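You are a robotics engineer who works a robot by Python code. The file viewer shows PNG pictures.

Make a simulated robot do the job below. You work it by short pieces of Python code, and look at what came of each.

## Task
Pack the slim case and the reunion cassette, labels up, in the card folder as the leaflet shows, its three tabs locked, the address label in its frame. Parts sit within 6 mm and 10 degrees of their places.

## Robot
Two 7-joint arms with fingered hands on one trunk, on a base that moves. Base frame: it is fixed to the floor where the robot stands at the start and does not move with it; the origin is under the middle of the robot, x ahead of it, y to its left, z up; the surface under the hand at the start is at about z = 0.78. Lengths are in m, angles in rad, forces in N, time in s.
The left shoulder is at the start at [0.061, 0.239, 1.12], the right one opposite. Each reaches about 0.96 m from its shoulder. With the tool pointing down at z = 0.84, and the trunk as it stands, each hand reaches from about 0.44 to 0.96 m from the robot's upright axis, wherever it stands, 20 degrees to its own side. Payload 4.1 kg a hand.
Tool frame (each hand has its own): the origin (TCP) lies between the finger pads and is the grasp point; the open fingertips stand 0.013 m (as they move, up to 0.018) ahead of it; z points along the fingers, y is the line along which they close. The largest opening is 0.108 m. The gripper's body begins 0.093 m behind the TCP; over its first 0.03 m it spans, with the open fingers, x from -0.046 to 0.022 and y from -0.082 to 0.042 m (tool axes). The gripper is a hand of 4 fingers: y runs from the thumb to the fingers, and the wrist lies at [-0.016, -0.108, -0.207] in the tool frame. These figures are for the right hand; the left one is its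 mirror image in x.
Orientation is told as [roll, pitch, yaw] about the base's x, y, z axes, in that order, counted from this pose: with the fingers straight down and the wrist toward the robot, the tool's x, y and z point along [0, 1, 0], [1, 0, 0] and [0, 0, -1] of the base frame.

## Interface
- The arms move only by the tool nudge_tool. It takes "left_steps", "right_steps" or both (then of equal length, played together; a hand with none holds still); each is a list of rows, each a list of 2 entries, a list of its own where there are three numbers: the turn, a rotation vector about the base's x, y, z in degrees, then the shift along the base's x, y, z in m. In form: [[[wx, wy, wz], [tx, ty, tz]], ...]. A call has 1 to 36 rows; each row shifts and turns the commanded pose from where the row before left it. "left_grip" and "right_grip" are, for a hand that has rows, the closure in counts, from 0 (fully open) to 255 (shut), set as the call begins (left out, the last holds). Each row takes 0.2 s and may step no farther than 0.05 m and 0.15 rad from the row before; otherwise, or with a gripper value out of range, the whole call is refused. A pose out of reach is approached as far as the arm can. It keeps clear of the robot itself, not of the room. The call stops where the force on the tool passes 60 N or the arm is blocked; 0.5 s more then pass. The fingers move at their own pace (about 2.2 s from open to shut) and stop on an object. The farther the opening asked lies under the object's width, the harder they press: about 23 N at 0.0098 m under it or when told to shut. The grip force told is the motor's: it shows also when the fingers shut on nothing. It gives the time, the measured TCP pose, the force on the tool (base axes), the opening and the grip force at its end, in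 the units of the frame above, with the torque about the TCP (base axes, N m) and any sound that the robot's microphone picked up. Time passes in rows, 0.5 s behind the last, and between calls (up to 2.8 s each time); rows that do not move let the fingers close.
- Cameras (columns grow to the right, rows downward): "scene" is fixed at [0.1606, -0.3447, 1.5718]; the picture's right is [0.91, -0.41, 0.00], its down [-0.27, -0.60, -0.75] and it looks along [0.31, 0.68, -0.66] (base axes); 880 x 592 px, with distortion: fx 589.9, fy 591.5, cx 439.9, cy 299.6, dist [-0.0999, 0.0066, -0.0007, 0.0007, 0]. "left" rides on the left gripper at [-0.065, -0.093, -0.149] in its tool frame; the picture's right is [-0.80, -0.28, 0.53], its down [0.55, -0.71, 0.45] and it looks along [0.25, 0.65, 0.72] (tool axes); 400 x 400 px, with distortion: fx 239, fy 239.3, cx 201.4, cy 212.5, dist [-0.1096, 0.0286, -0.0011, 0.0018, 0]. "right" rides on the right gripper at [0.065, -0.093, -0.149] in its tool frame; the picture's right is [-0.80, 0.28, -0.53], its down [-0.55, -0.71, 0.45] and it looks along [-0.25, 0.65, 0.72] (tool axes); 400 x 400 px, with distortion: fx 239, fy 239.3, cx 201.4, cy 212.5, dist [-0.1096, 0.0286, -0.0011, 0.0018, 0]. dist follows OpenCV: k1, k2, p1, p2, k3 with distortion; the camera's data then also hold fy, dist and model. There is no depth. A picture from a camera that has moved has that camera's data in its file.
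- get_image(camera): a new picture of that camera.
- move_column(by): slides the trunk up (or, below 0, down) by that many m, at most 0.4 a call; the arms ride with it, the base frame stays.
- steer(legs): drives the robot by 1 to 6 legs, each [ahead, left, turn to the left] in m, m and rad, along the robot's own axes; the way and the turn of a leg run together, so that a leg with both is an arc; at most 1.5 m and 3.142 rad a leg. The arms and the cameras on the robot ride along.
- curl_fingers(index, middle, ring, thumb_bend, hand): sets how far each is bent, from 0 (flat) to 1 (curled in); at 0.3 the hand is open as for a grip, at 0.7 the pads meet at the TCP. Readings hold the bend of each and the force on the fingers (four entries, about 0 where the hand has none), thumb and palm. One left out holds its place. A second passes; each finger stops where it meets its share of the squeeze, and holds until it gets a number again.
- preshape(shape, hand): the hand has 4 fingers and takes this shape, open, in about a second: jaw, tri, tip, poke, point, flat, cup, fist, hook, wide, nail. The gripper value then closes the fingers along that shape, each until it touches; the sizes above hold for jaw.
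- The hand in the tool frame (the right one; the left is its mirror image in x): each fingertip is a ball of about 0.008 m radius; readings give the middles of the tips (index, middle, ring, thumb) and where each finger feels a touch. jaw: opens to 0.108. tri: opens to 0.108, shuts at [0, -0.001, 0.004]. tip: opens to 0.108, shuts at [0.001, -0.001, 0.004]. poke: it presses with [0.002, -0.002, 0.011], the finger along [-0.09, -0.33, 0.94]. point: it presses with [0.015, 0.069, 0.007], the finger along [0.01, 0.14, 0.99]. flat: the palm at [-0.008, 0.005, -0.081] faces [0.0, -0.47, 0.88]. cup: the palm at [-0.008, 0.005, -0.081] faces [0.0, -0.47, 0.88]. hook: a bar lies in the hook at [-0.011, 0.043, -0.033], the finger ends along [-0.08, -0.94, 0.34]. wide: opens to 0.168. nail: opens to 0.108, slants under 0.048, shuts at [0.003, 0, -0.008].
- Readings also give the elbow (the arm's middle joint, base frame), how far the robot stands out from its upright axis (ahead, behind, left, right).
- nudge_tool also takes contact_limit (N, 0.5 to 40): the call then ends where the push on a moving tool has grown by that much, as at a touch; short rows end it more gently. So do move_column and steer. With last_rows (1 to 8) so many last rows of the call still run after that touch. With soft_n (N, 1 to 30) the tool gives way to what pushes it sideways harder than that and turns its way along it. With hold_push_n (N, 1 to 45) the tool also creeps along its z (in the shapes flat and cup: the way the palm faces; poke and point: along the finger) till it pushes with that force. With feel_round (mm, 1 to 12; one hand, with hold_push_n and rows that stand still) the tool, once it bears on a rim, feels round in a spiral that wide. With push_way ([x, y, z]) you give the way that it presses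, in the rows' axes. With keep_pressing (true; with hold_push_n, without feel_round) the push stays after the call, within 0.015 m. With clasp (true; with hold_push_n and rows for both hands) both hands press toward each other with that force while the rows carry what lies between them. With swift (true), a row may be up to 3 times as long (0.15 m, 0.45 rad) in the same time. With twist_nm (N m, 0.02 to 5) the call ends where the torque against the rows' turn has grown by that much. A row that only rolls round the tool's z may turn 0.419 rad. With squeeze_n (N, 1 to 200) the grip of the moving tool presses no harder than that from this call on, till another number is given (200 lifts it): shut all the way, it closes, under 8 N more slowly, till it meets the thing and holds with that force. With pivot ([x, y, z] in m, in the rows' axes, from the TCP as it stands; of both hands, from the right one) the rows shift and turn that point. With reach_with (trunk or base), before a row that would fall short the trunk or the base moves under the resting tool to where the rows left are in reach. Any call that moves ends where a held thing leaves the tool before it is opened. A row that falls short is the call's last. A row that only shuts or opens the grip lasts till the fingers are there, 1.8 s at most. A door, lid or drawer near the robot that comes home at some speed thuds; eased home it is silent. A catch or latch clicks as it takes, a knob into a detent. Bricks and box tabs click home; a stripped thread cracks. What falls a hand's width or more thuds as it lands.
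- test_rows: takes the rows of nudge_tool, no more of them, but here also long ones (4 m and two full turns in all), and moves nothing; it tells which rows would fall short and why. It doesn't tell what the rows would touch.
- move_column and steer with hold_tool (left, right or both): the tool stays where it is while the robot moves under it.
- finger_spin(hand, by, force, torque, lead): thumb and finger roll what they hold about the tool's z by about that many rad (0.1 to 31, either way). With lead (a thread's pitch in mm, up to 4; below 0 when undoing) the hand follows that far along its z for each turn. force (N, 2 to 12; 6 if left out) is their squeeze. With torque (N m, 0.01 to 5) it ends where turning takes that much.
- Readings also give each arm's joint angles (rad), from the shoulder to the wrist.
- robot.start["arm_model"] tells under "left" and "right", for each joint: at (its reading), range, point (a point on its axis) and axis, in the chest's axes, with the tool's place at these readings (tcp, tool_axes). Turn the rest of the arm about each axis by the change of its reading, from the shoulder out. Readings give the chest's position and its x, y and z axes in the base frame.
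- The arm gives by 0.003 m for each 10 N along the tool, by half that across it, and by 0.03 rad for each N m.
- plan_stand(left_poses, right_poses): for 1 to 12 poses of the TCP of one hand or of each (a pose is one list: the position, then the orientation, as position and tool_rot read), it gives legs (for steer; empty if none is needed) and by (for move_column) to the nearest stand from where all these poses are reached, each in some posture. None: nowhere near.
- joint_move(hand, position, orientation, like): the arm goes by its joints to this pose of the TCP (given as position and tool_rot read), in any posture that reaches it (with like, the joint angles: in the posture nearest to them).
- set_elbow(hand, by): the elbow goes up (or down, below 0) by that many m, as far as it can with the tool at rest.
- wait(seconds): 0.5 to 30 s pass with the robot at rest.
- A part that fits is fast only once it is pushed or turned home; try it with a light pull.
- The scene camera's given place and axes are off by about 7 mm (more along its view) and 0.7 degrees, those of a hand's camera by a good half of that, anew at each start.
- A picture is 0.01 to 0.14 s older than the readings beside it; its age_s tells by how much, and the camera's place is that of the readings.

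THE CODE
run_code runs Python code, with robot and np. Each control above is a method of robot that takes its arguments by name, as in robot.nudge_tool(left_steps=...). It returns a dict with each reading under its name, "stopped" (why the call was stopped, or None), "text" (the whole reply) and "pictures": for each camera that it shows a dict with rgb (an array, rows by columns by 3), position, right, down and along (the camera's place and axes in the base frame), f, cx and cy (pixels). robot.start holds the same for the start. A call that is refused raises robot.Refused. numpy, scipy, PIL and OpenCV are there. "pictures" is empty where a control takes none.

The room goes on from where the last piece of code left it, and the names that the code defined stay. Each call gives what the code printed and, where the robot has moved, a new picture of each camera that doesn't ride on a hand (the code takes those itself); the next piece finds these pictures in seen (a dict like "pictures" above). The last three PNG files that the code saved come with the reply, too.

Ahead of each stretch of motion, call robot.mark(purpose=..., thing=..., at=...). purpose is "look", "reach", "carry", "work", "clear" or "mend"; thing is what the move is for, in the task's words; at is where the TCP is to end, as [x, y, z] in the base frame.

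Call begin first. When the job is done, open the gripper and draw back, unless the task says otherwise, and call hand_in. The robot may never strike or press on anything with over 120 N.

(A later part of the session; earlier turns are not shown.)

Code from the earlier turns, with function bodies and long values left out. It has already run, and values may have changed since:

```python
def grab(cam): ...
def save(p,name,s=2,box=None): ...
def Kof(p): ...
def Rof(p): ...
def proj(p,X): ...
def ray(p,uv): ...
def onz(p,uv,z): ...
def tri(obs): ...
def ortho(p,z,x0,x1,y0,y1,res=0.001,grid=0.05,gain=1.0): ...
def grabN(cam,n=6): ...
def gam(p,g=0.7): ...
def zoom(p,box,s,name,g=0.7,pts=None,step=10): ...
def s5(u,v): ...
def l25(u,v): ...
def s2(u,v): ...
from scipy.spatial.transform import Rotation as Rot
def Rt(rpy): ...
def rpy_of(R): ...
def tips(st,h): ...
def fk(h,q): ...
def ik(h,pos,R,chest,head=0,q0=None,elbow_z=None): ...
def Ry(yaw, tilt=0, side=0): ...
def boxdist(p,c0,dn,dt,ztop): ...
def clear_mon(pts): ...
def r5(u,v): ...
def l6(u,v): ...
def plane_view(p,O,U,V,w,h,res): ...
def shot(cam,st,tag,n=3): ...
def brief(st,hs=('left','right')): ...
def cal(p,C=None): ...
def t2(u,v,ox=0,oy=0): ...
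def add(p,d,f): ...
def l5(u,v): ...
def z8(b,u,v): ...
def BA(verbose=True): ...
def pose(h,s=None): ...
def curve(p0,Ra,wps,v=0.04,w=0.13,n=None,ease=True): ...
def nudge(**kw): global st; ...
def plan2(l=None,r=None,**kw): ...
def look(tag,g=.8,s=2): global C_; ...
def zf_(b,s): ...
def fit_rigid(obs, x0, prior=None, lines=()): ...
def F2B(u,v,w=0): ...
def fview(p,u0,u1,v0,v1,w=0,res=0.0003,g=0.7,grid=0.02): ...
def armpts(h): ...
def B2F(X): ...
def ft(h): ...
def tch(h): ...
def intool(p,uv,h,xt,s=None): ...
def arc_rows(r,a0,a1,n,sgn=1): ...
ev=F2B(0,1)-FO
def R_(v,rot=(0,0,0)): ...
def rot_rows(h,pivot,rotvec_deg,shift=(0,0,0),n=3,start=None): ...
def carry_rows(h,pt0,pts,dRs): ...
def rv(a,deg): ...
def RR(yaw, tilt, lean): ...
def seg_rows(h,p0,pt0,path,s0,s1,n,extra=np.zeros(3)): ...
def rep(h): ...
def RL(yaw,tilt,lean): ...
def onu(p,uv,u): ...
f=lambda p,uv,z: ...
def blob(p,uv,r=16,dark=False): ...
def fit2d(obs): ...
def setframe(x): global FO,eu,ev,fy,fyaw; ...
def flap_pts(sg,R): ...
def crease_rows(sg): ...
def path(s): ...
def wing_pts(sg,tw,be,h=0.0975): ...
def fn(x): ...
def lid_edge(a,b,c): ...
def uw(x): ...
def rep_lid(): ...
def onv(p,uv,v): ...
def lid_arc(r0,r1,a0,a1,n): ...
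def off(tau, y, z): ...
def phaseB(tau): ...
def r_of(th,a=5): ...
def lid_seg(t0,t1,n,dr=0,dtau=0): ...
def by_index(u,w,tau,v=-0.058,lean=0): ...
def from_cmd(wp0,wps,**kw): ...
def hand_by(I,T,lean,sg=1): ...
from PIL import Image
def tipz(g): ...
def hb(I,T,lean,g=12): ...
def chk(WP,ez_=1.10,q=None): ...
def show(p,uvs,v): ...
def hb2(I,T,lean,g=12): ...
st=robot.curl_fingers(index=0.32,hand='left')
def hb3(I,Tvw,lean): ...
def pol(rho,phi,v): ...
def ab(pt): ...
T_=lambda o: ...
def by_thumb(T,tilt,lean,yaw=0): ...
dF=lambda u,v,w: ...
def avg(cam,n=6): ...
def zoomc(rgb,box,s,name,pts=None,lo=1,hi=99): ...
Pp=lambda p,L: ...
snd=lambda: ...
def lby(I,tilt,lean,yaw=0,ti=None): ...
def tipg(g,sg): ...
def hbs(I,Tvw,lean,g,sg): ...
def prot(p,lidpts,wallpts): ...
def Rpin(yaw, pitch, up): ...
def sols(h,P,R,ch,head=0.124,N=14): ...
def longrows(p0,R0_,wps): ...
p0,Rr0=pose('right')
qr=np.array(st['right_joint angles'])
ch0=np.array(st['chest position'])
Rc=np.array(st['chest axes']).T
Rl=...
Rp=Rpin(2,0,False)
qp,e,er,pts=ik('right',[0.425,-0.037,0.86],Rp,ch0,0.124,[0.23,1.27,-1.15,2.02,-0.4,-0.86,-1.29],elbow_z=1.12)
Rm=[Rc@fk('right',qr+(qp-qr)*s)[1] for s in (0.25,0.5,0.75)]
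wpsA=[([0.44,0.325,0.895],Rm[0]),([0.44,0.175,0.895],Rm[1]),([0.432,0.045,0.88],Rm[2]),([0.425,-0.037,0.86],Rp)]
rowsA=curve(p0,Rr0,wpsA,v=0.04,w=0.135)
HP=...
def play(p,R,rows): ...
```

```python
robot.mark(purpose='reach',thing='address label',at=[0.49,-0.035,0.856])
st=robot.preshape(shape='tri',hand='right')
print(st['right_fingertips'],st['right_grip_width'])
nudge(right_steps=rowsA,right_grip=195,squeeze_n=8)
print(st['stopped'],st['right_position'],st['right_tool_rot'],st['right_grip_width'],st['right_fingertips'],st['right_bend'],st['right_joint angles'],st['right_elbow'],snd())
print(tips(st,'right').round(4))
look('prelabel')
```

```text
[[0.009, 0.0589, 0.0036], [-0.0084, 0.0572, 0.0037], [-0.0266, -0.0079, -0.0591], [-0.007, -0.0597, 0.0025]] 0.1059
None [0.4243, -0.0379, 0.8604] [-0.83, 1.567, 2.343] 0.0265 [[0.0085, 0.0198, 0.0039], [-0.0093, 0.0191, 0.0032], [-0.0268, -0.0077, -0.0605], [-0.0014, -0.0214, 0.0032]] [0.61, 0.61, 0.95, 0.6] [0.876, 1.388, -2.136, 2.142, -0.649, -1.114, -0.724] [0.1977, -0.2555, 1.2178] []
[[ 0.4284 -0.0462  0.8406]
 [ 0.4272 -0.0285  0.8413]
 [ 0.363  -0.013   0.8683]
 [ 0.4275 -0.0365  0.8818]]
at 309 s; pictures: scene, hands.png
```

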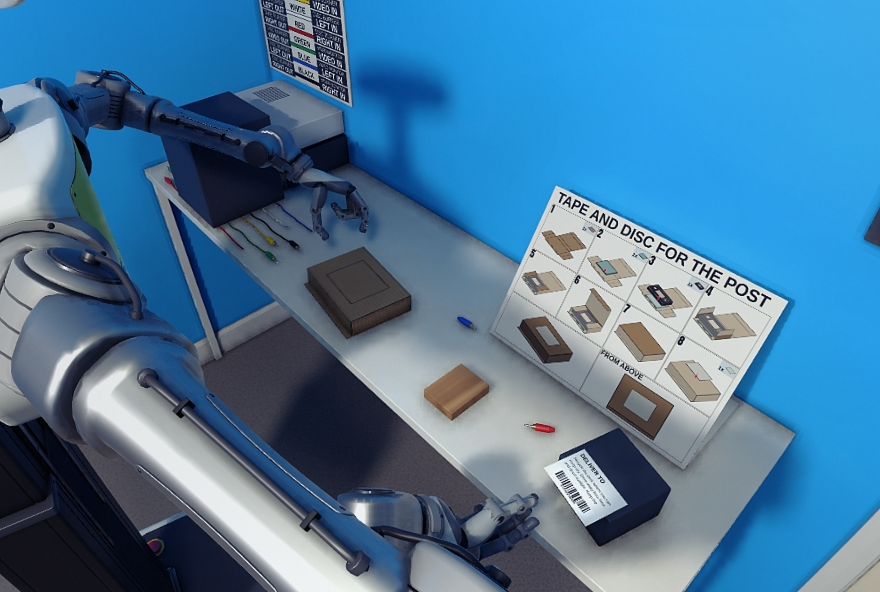

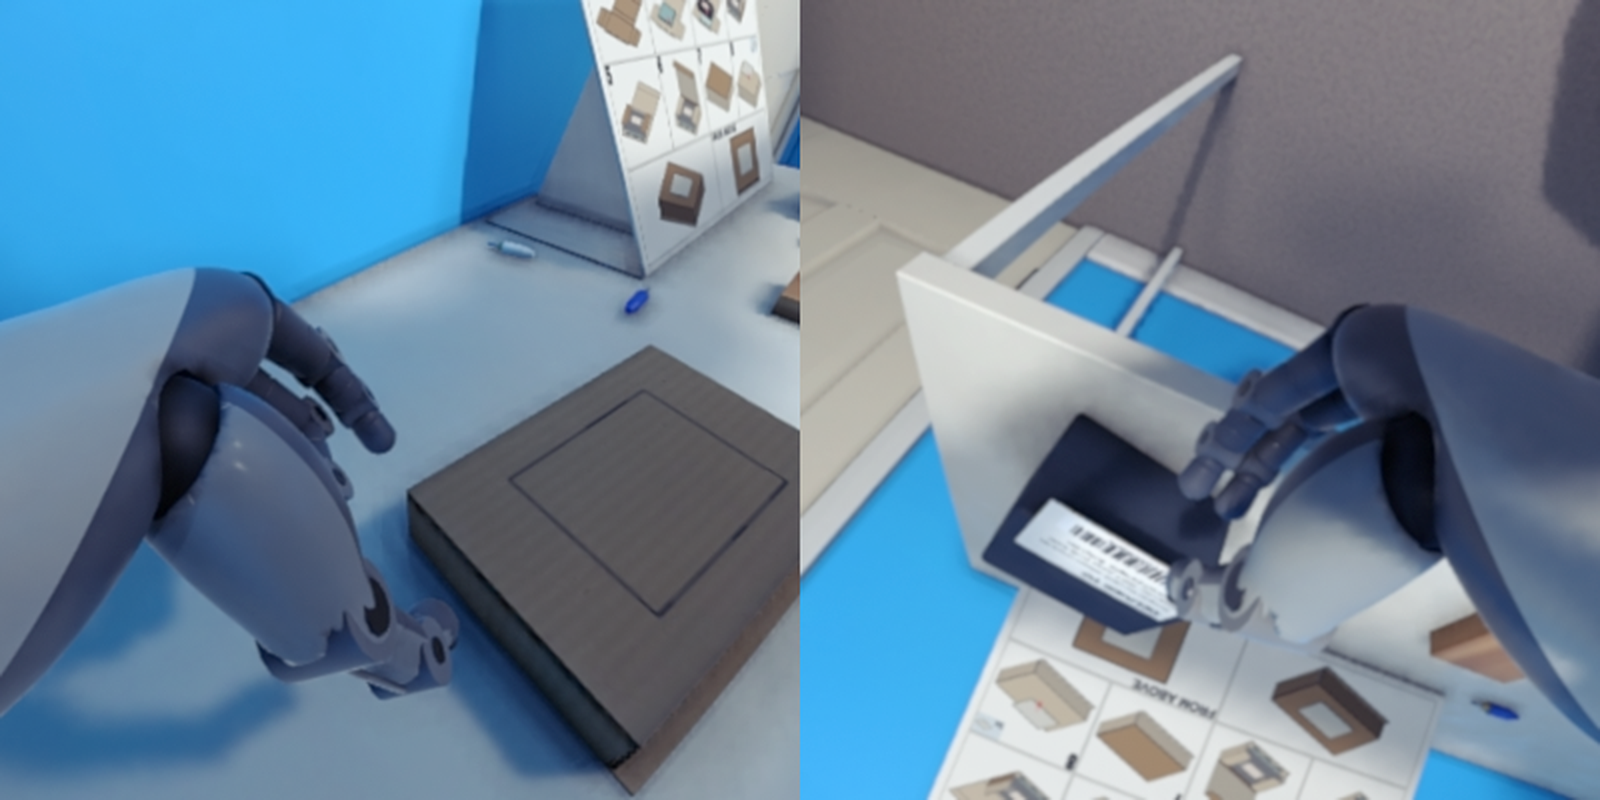

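```python
pr=cal(C_['right']); psc=cal(C_['scene'])
ir=avg('right',8).astype(np.uint8); isc=avg('scene',8).astype(np.uint8)
L=onz(psc,[(543.3,467.5),(584,448.3),(627.5,504),(584.8,526.3)],0.7805+0.074)
zoom(ir,(80,195,230,325),8,'zr.png',g=0.8,pts=proj(pr,L))
zoom(isc,(450,430,650,580),6,'zs.png',g=0.8,pts=proj(psc,tips(st,'right')))
print(proj(pr,L).round(1),proj(pr,tips(st,'right')).round(1),proj(psc,tips(st,'right')).round(1))
```

```text
[[210.2 298.4]
 [178.6 308.5]
 [107.1 269. ]
 [125.1 248.7]] [[195.9 239.1]
 [212.9 250.4]
 [283.9 265.9]
 [190.5 289.2]] [[531.7 522.9]
 [524.4 512. ]
 [477.9 510.5]
 [530.9 501.5]]
at 309 s; pictures: zr.png, zs.png
```

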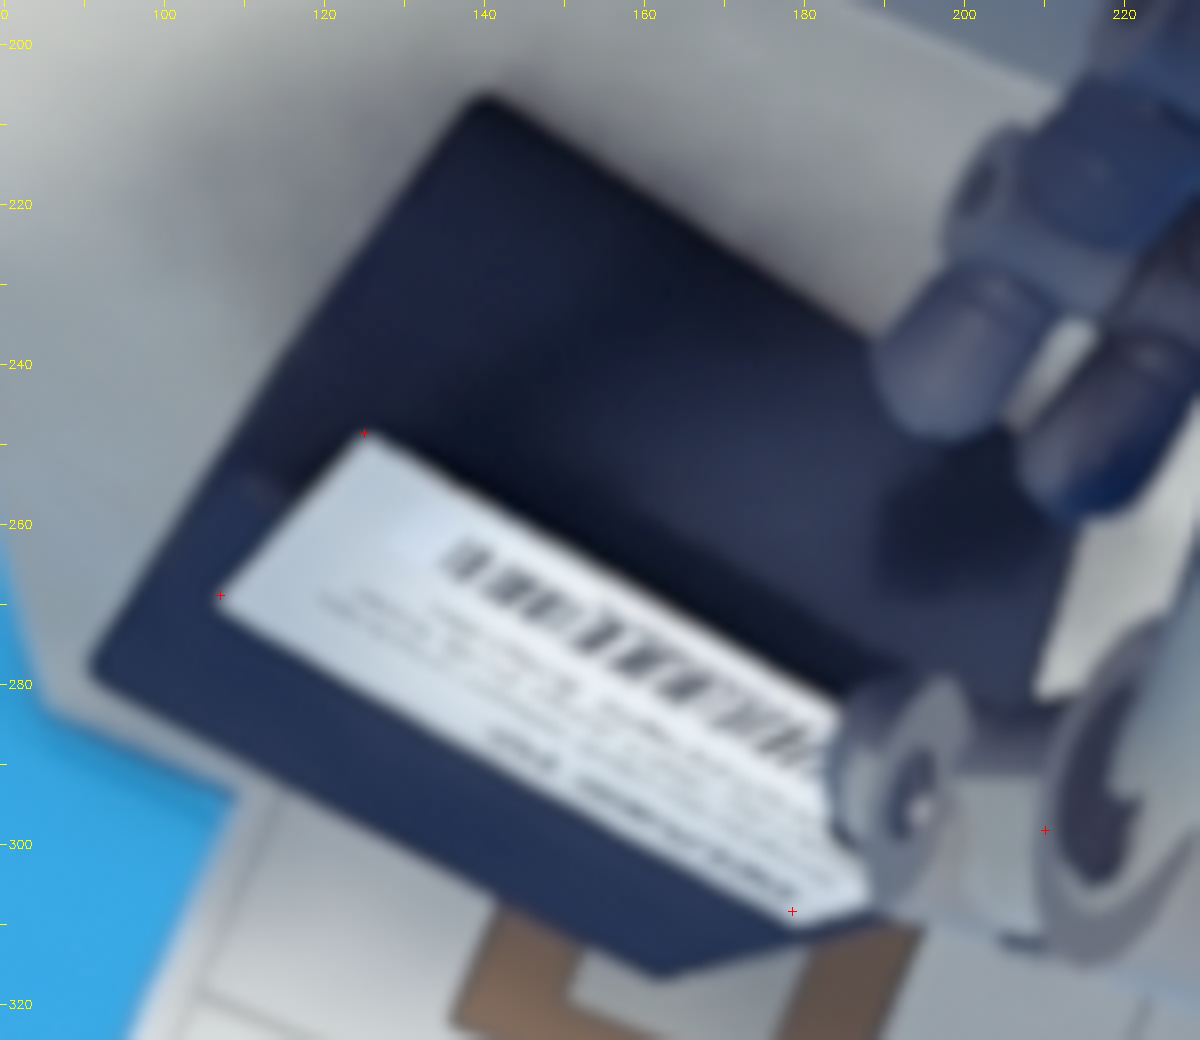

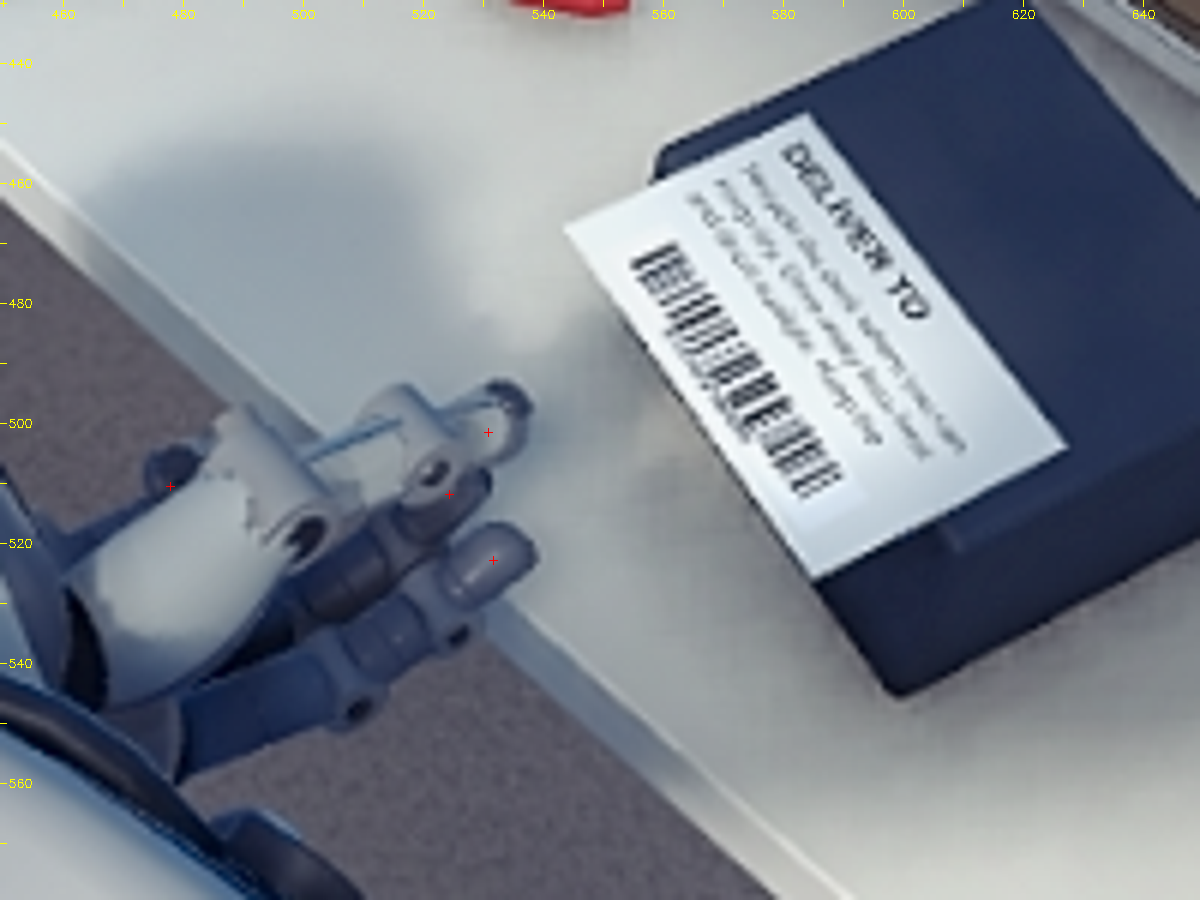

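```python
for nm,a,b in [('NR',(584.8,526.3),(125,247.8)),('FR',(627.7,504),(106.2,269.8)),('FL',(584,448.3),(179.2,310.8)),('blkBotNR',(599,546),(140,205.5)),('blkTopFR',(671,488.5),(90.3,278)),('blkTopFL',(618.5,427),(162.5,317.3)),('idx',(532.5,522.5),(197.5,240.5)),('DIP',(525.5,535),(202.3,217))]:
    X,res=tri([(psc,a),(pr,b)]); p_,R__=pose('right'); print(nm,X.round(4),res,((X-p_)@R__*1000).round(1))
# index joints from the scene view, on the plane of the finger's outer side
p_,R__=pose('right')
for uv in [(525.5,535),(509,547.7),(521.5,508.3),(500.8,518.5)]:
    d=ray(psc,uv)[0]; 
    for xs in (0.017,0.010):
        t=(xs-(psc['position']-p_)@R__[:,0])/(d@R__[:,0]); print(uv,xs,((psc['position']+d*t-p_)@R__*1000).round(1))
```

```text
NR [ 0.4844 -0.0858  0.8538] [array([0.1, 0.3]), array([0.2, 0.3])] [49.8  6.3 58.6]
FR [ 0.5547 -0.0839  0.856 ] [array([-0. , -0.1]), array([-0.1, -0.1])] [ 50.1   3.9 128.9]
FL [0.5504 0.0172 0.8571] [array([-0.6, -0.6]), array([-0.7, -0.6])] [-51.1   3.1 127.8]
blkBotNR [ 0.5193 -0.0928  0.7797] [array([0., 0.]), array([0., 0.])] [58.  80.3 93.4]
blkTopFR [ 0.6264 -0.0898  0.8525] [array([0., 0.]), array([0., 0.])] [ 58.2   7.2 200.4]
blkTopFL [0.622  0.0288 0.8532] [array([-0.4, -0.4]), array([-0.5, -0.4])] [-60.4   6.9 199.7]
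idx [ 0.43   -0.0447  0.8395] [array([-0.4, -0.6]), array([-0.8, -0.8])] [ 7.  20.9  5.5]
DIP [ 0.4169 -0.0526  0.8267] [array([0.1, 0.1]), array([0.1, 0.1])] [14.5 33.6 -7.8]
(525.5, 535) 0.017 [ 17.   26.6 -10.3]
(525.5, 535) 0.01 [10.  45.2 -3.6]
(509, 547.7) 0.017 [ 17.   41.7 -34.2]
(509, 547.7) 0.01 [ 10.   60.6 -28.1]
(521.5, 508.3) 0.017 [ 17.  -57.8 -26.7]
(521.5, 508.3) 0.01 [ 10.  -41.4 -20.4]
(500.8, 518.5) 0.017 [ 17.  -56.5 -55.7]
(500.8, 518.5) 0.01 [ 10.  -40.1 -50.2]
at 309 s; pictures: none, as the robot has not moved
```

```python
Ppick=np.array([0.4885,-0.0352,0.8563])
p_,R__=pose('right'); print(np.degrees(Rot.from_matrix(R__@Rp.T).as_rotvec()))
rows=curve(p_,Rp,[(Ppick-[0.03,0.001,-0.0005],None),(Ppick,None)],v=0.016)
nudge(right_steps=rows)
print(st['stopped'],st['right_position'],st['right_finger forces'],st['right_contact_force'],tips(st,'right').round(4).tolist())
look('atlabel'); pr=cal(C_['right']); psc=cal(C_['scene'])
L=np.array([[0.4805,0.0146,0.8555],[0.5508,0.0171,0.8555],[0.5545,-0.0836,0.8555],[0.4842,-0.0860,0.8555]])
a=zoom(C_['right']['rgb'],(90,200,260,340),6,None,g=0.8,pts=proj(pr,L)); b=zoom(C_['scene']['rgb'],(500,425,640,565),6,None,g=0.8,pts=proj(psc,L))
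Image.fromarray(np.hstack([a,b])).save('z.png')
```

```text
[ 0.15555552  0.15203503 -0.20049136]
None [0.4881, -0.0353, 0.8552] [0.1, 0.1, 0.0, 0.0, 0.1, 0.0] [-0.3, -0.8, -0.7] [[0.4922, -0.0436, 0.8354], [0.491, -0.0259, 0.8361], [0.4268, -0.0104, 0.863], [0.4913, -0.0339, 0.8766]]
at 310 s; pictures: scene, hands.png, z.png
```

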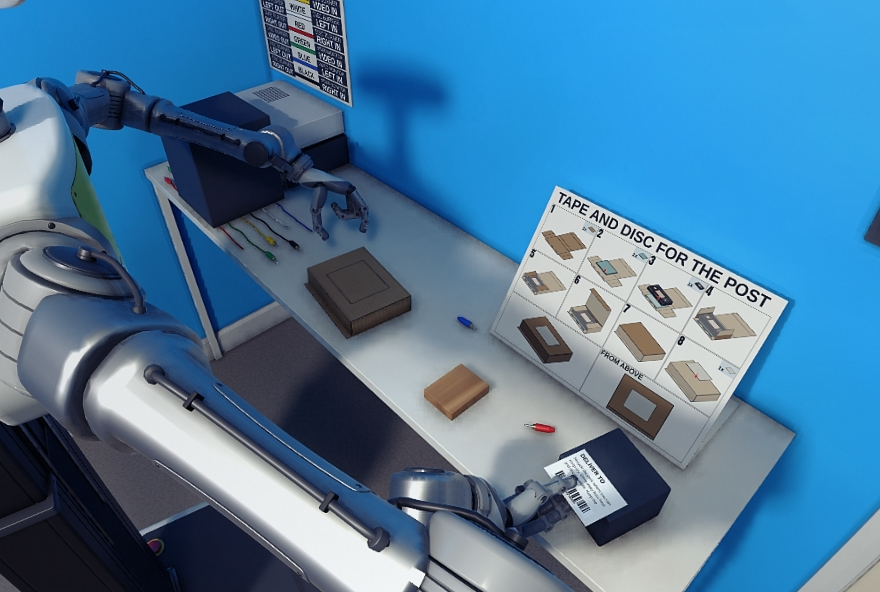

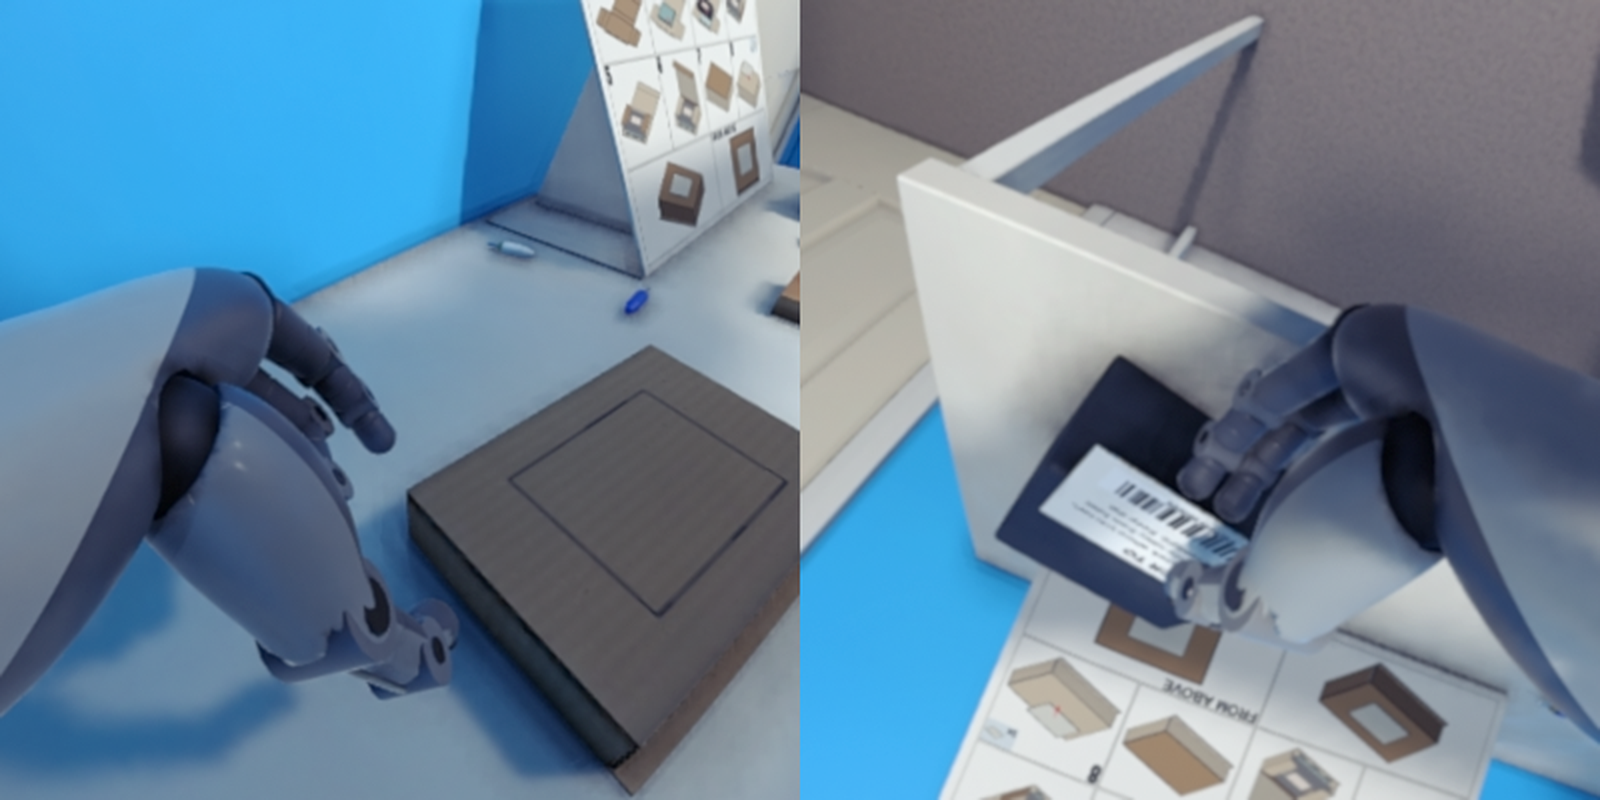

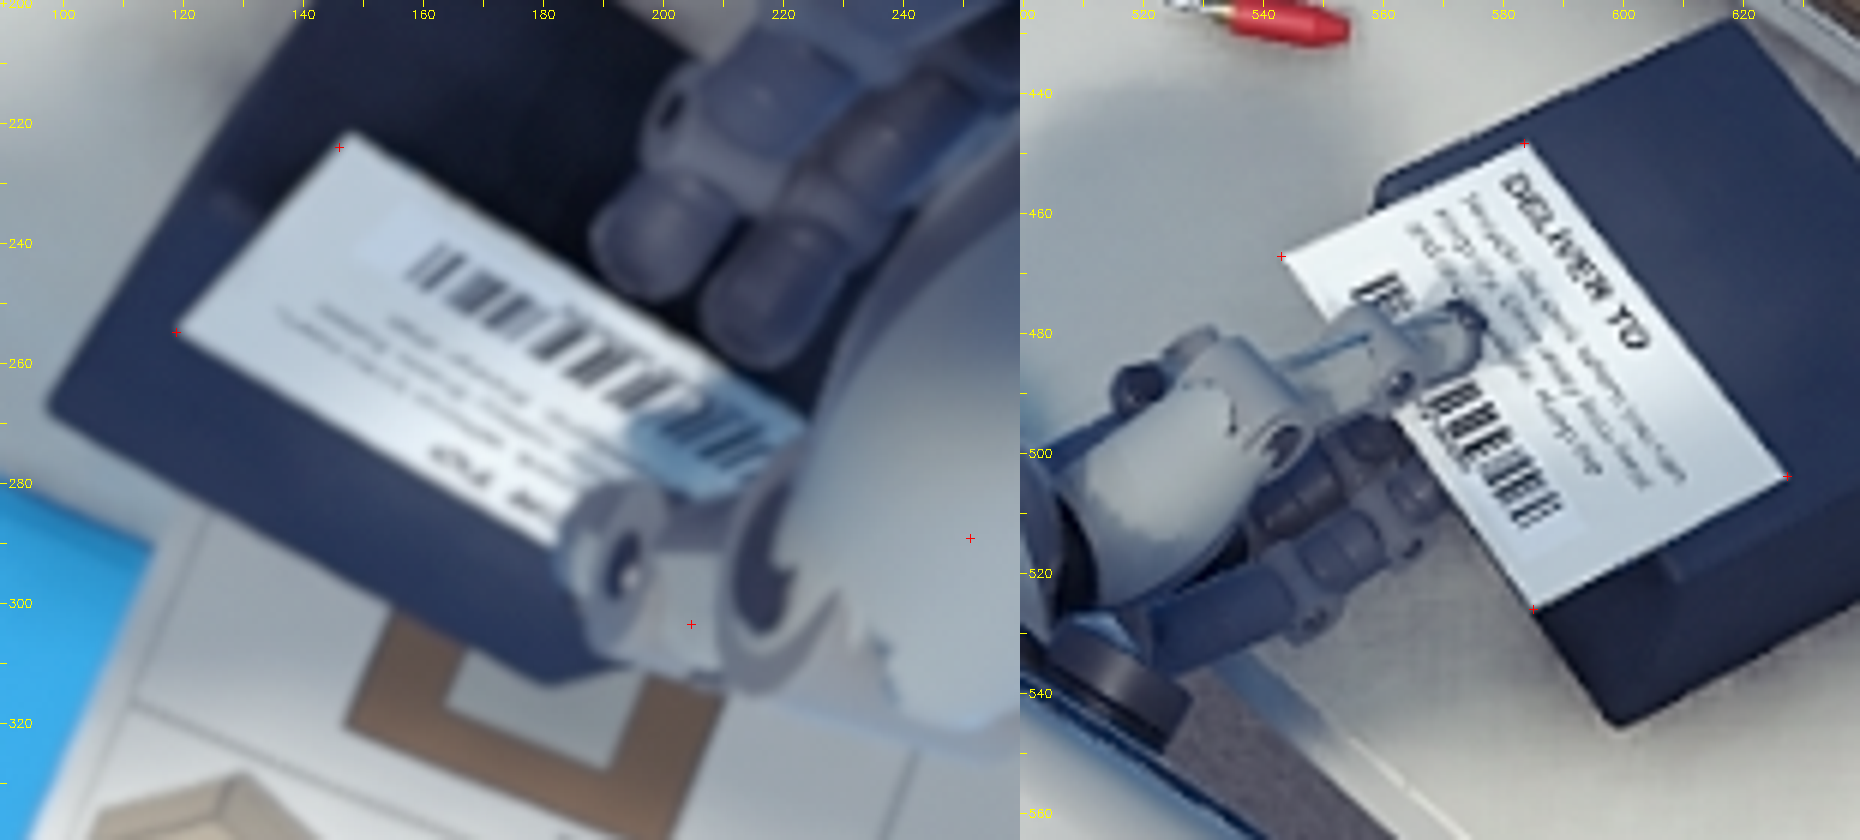

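```python
nudge(right_steps=[R_([0,0,-0.0007])]+[R_([0,0,0])]*2,right_grip=255,squeeze_n=7)
print(st['t'],st['stopped'],st['right_position'],st['right_finger forces'],st['right_contact_force'],st['right_grip_width'],st['right_fingertips'],st['right_touch'],st['right_bend'],snd())
look('pinched'); pr=cal(C_['right']); psc=cal(C_['scene'])
a=zoom(C_['right']['rgb'],(90,200,260,340),6,None,g=0.8,pts=proj(pr,L)); b=zoom(C_['scene']['rgb'],(500,425,640,565),6,None,g=0.8,pts=proj(psc,L))
Image.fromarray(np.hstack([a,b])).save('z.png')
```

```text
313.0 None [0.488, -0.0342, 0.8554] [5.6, 2.3, 0.0, 0.0, 6.1, 0.1] [-1.8, -0.8, -0.7] 0.0 [[0.0092, 0.0023, 0.0053], [-0.0101, 0.0044, 0.0043], [-0.0274, -0.0047, -0.0701], [0.0008, -0.0091, 0.0029]] [[0.0088, -0.0019, 0.0067], [-0.0094, -0.0019, 0.0042], None, [0.0011, -0.0031, 0.0021]] [0.69, 0.71, 1.0, 0.7] []
at 313 s; pictures: scene, hands.png, z.png
```

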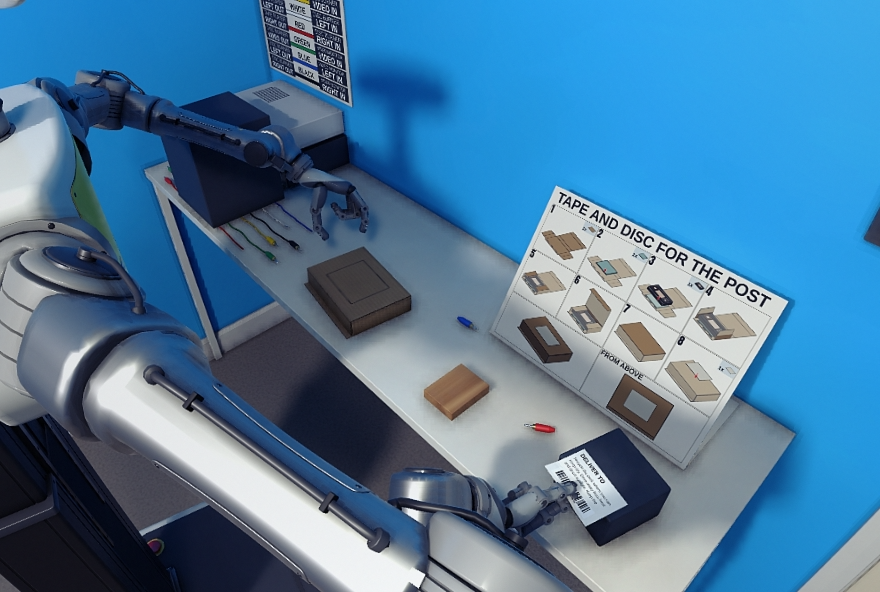

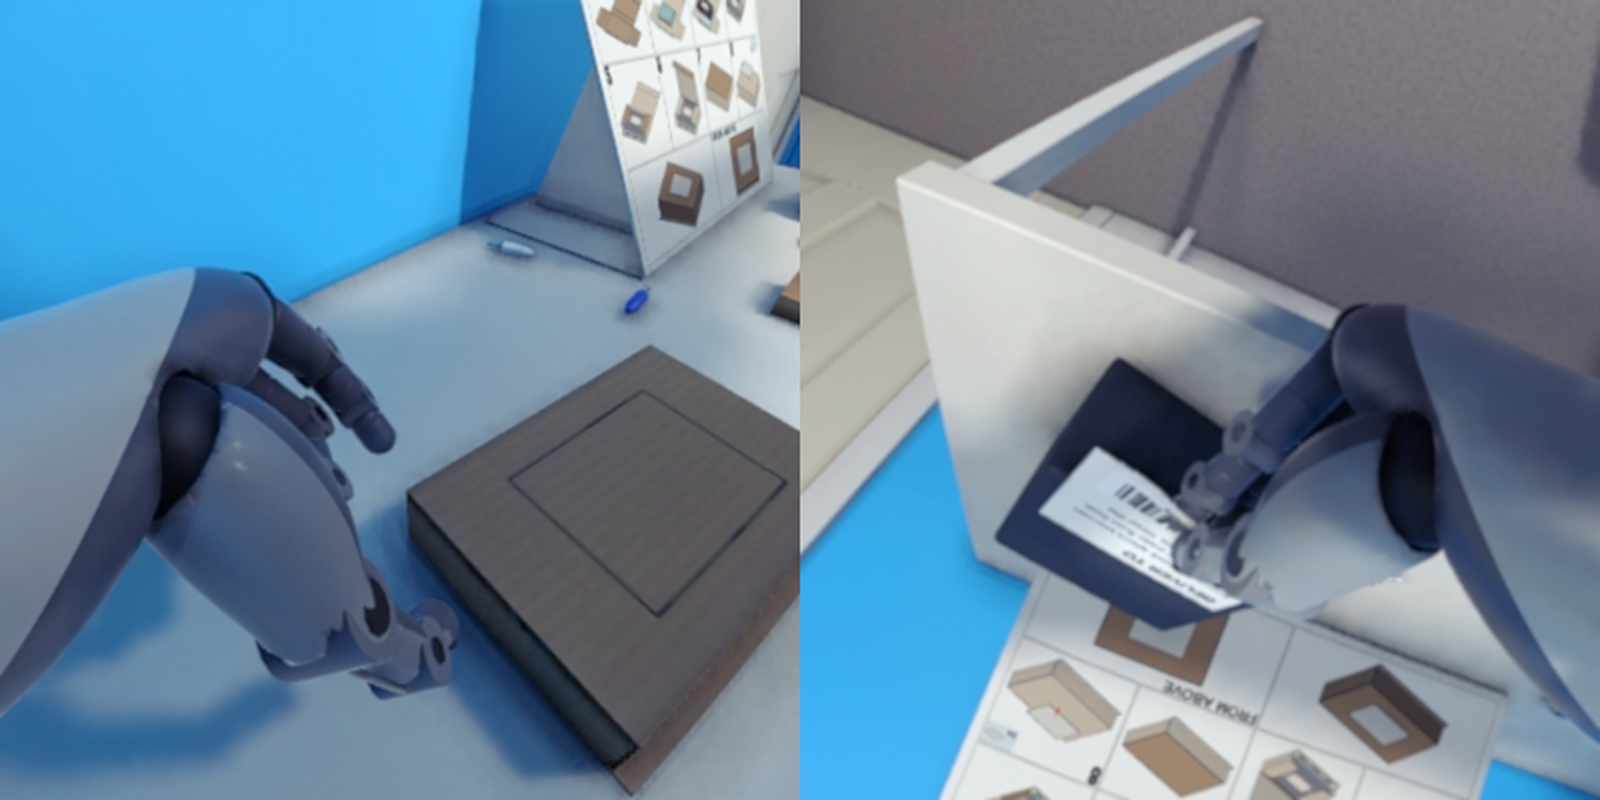

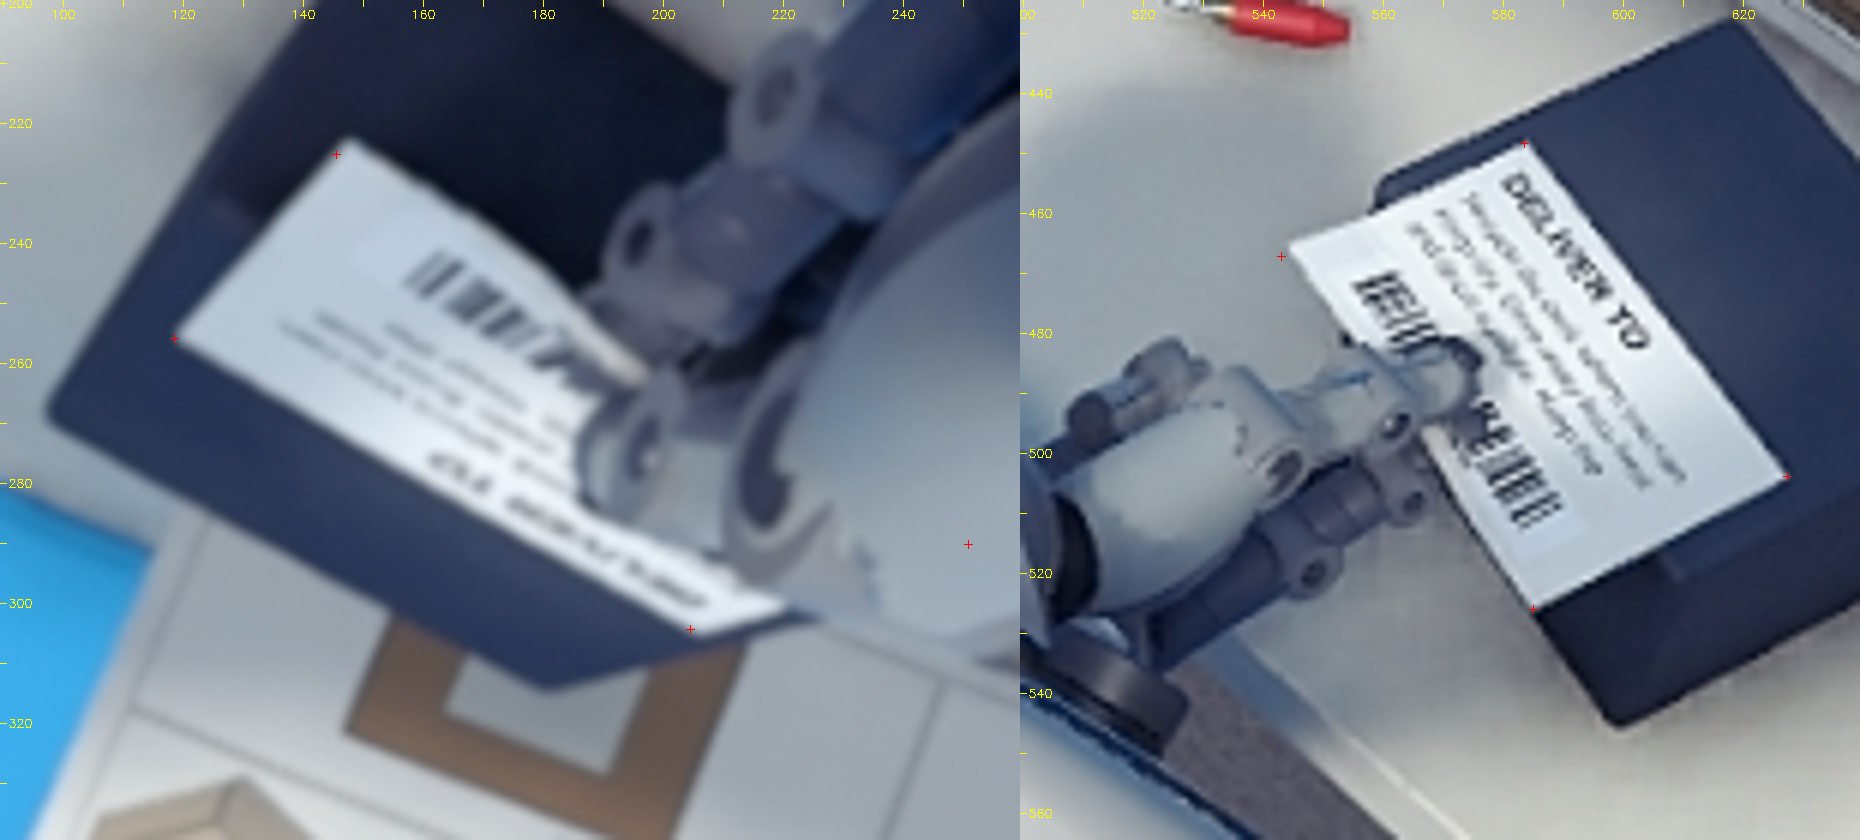

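```python
robot.mark(purpose='carry',thing='address label',at=F2B(-0.025,0,0.065).tolist())
nudge(right_steps=[R_([0,0,0.005]),R_([0,0,0.010]),R_([-0.002,0.002,0.015]),R_([-0.004,0.006,0.016]),R_([-0.003,0.007,0.009])])
print(st['t'],st['stopped'],st['right_position'],st['right_finger forces'],st['right_contact_force'],st['right_fingertips'],st['right_touch'],snd())
look('lifted'); pr=cal(C_['right']); psc=cal(C_['scene'])
p_,R__=pose('right'); L2=L+(p_-np.array([0.488,-0.0342,0.8554]))
a=zoom(C_['right']['rgb'],(90,180,260,320),6,None,g=0.8,pts=proj(pr,L2)); b=zoom(C_['scene']['rgb'],(500,390,640,530),6,None,g=0.8,pts=proj(psc,L2))
Image.fromarray(np.hstack([a,b])).save('z.png')
```

```text
Traceback (most recent call last):
  File "code217", line 3, in <module>
    print(st['t'],st['stopped'],st['right_position'],st['right_finger forces'],st['right_contact_force'],st['right_fingertips'],st['right_touch'],snd())
                                                                                                                                ~~^^^^^^^^^^^^^^^
KeyError: 'right_touch'
at 315 s; pictures: scene
```

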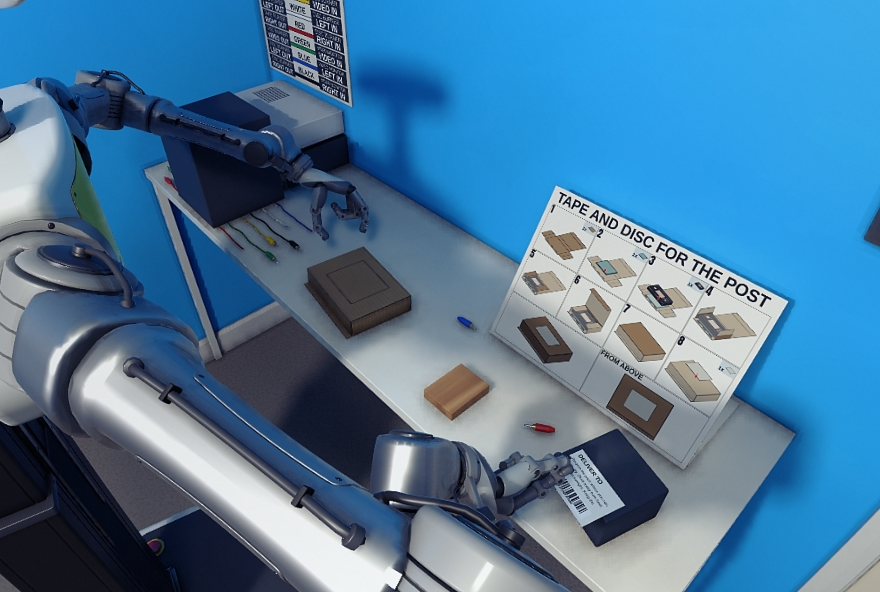

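```python
print(st['text'])
look('lifted'); pr=cal(C_['right']); psc=cal(C_['scene'])
ir=avg('right',8).astype(np.uint8); isc=avg('scene',8).astype(np.uint8)
a=zoom(ir,(80,130,260,300),5,None,g=0.8,pts=proj(pr,L)); b=zoom(isc,(510,400,690,570),5,None,g=0.8,pts=list(proj(psc,L))+[(599,546),(657.5,515),(671,488.5),(618.5,427)])
Image.fromarray(np.hstack([a,b])).save('z.png')
```

```text
t: 315.3
left_position: [0.395, 0.681, 0.8547]
left_tool_rot: [-0.573, -0.047, -0.151]
left_contact_force: [0.0, 0.7, 0.4]
left_moment: [-0.01, -0.02, -0.03]
left_grip_width: 0.0652
left_finger_force: 0.0
left_shape: nail
left_bend: [0.47, 0.93, 0.95, 0.42]
left_finger forces: [0.0, 0.1, 0.0, 0.0, 0.0, 0.1]
left_fingertips: [[0.0007, 0.04, 0.0014], [0.0096, -0.0036, -0.0512], [0.0268, -0.0072, -0.0598], [0.0035, -0.0415, 0.0]]
left_joint angles: [0.318, 1.293, -0.757, 1.983, 1.454, -0.436, 0.394]
left_elbow: [-0.0087, 0.9146, 1.1399]
right_position: [0.4792, -0.0191, 0.9124]
right_tool_rot: [1.827, 1.569, -1.281]
right_contact_force: [-0.2, 0.0, -0.6]
right_moment: [0.0, 0.02, 0.03]
right_grip_width: 0.0
right_finger_force: 7.3
right_shape: tri
right_bend: [0.7, 0.71, 1.0, 0.71]
right_finger forces: [0.0, 0.0, 0.0, 0.0, 0.0, 0.0]
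right_fingertips: [[0.0088, 0.0041, 0.0055], [-0.0093, 0.0034, 0.0027], [-0.0277, -0.0048, -0.0713], [0.0017, -0.005, 0.002]]
right_joint angles: [1.007, 1.422, -2.068, 2.201, -0.457, -1.047, -0.855]
right_elbow: [0.2088, -0.2531, 1.2496]
right joints allow a turn about the tool's z of: [3.665, -1.222]
trunk travel left (down, up): [-0.754, 0.186]
robot x, y, heading: [-0.1023, 0.3038, 0.124]
stands out: [0.609, 0.289, 0.673, 0.672]
chest position: [-0.1001, 0.3046, 1.2485]
chest axes: [[0.9923, 0.1236, -0.0028], [-0.1236, 0.9923, -0.0001], [0.0028, 0.0004, 1.0]]
at 315 s; pictures: hands.png, z.png
```

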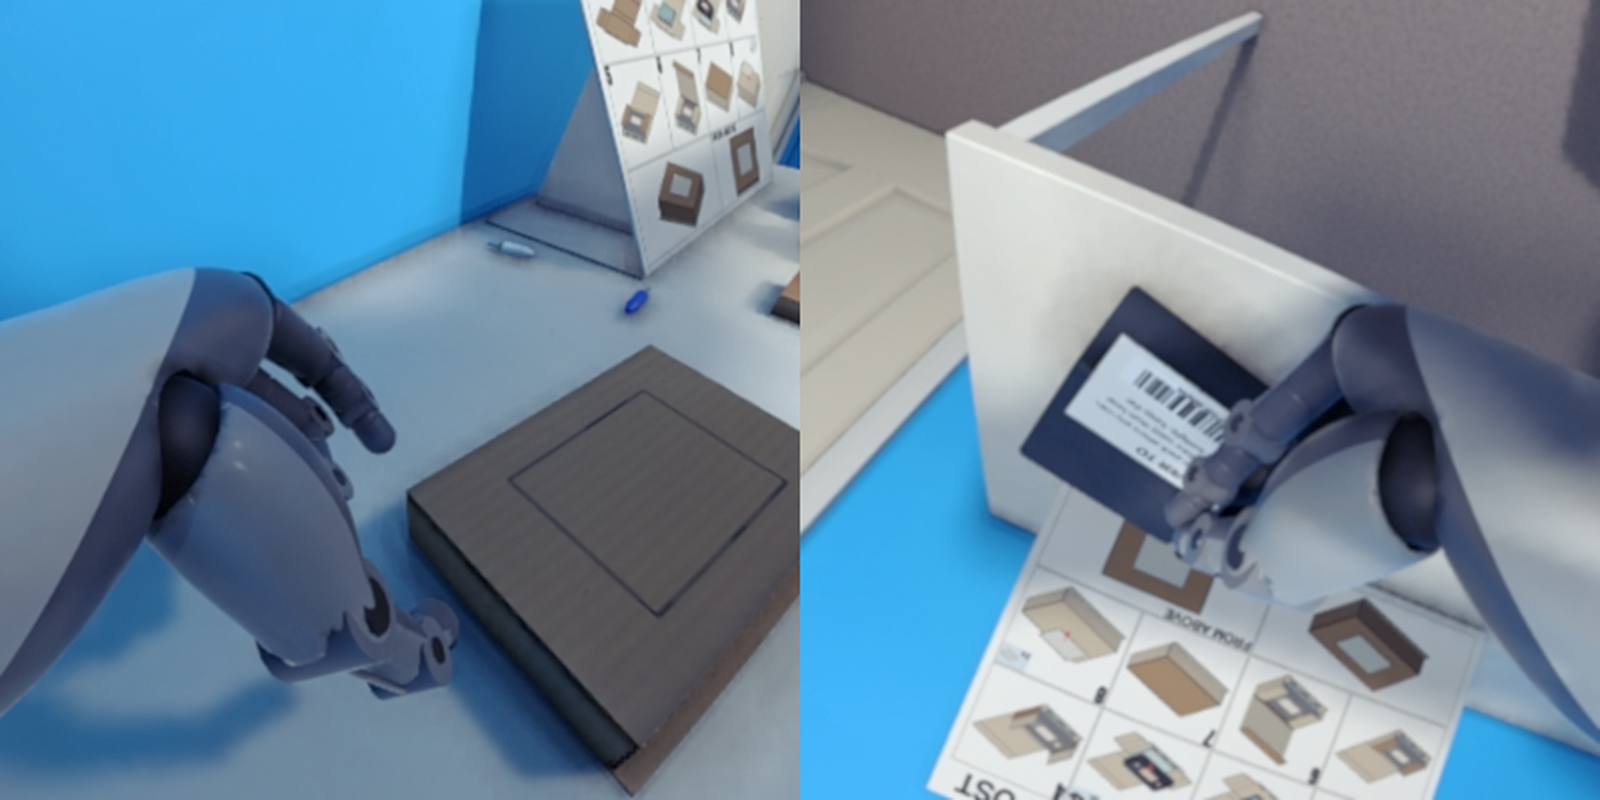

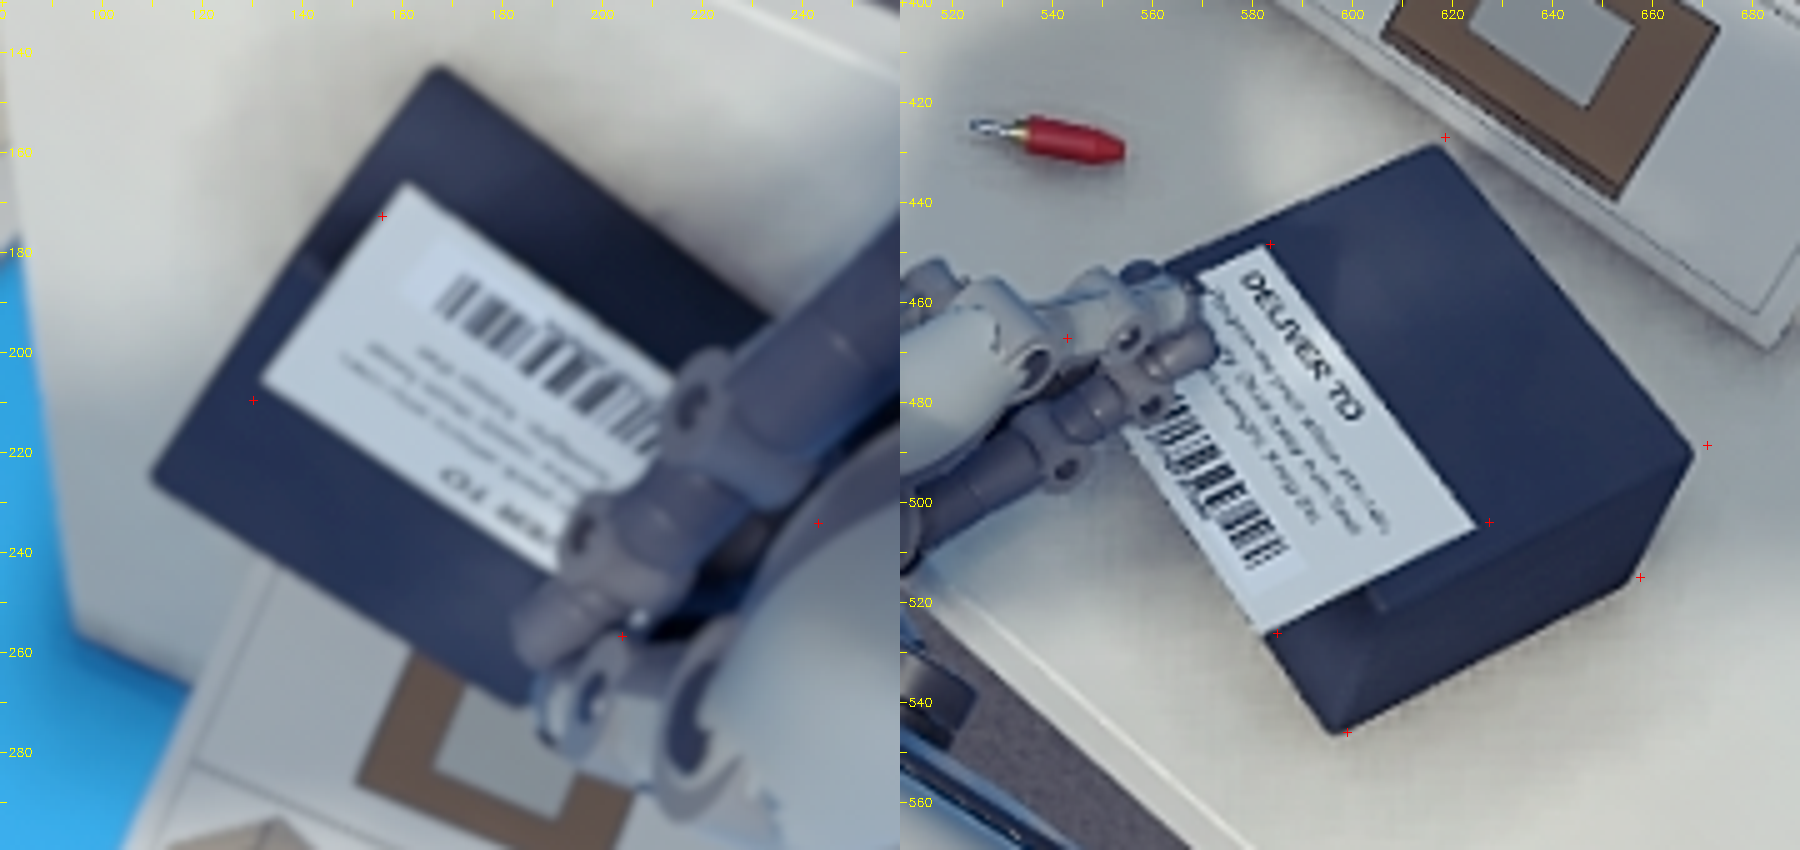

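```python
Ln=[]
for nm,a,b in [('NR',(582.3,526.8),(160.7,165.5)),('FR',(625.3,505),(131.3,205.8))]:
    X,res=tri([(psc,a),(pr,b)]); print(nm,X.round(4),res); Ln.append(X)
print(onz(psc,[(582.3,526.8),(625.3,505),(582.2,448.8)],0.8545).round(4)); print(onz(psc,[(584.8,526.3),(627.7,504),(584,448.3),(543.3,467.5)],0.8545).round(4))
print(onz(psc,[(596.5,546.8),(655,516.5)],0.7805).round(4))
# leaflet step 8 again
zoom(isc,(655,325,755,415),10,'z.png',g=1.0)
```

```text
NR [ 0.4819 -0.0848  0.849 ] [array([-0.1,  1.6]), array([0.5, 2.3])]
FR [ 0.5515 -0.0841  0.8535] [array([0.2, 0.9]), array([0.4, 1. ])]
[[ 0.4808 -0.0849  0.8545]
 [ 0.5516 -0.0833  0.8545]
 [ 0.5491  0.0177  0.8545]]
[[ 0.4842 -0.0857  0.8545]
 [ 0.5555 -0.0835  0.8545]
 [ 0.552   0.0174  0.8545]
 [ 0.4811  0.0145  0.8545]]
[[ 0.515  -0.0925  0.7805]
 [ 0.6205 -0.091   0.7805]]
at 315 s; pictures: z.png
```

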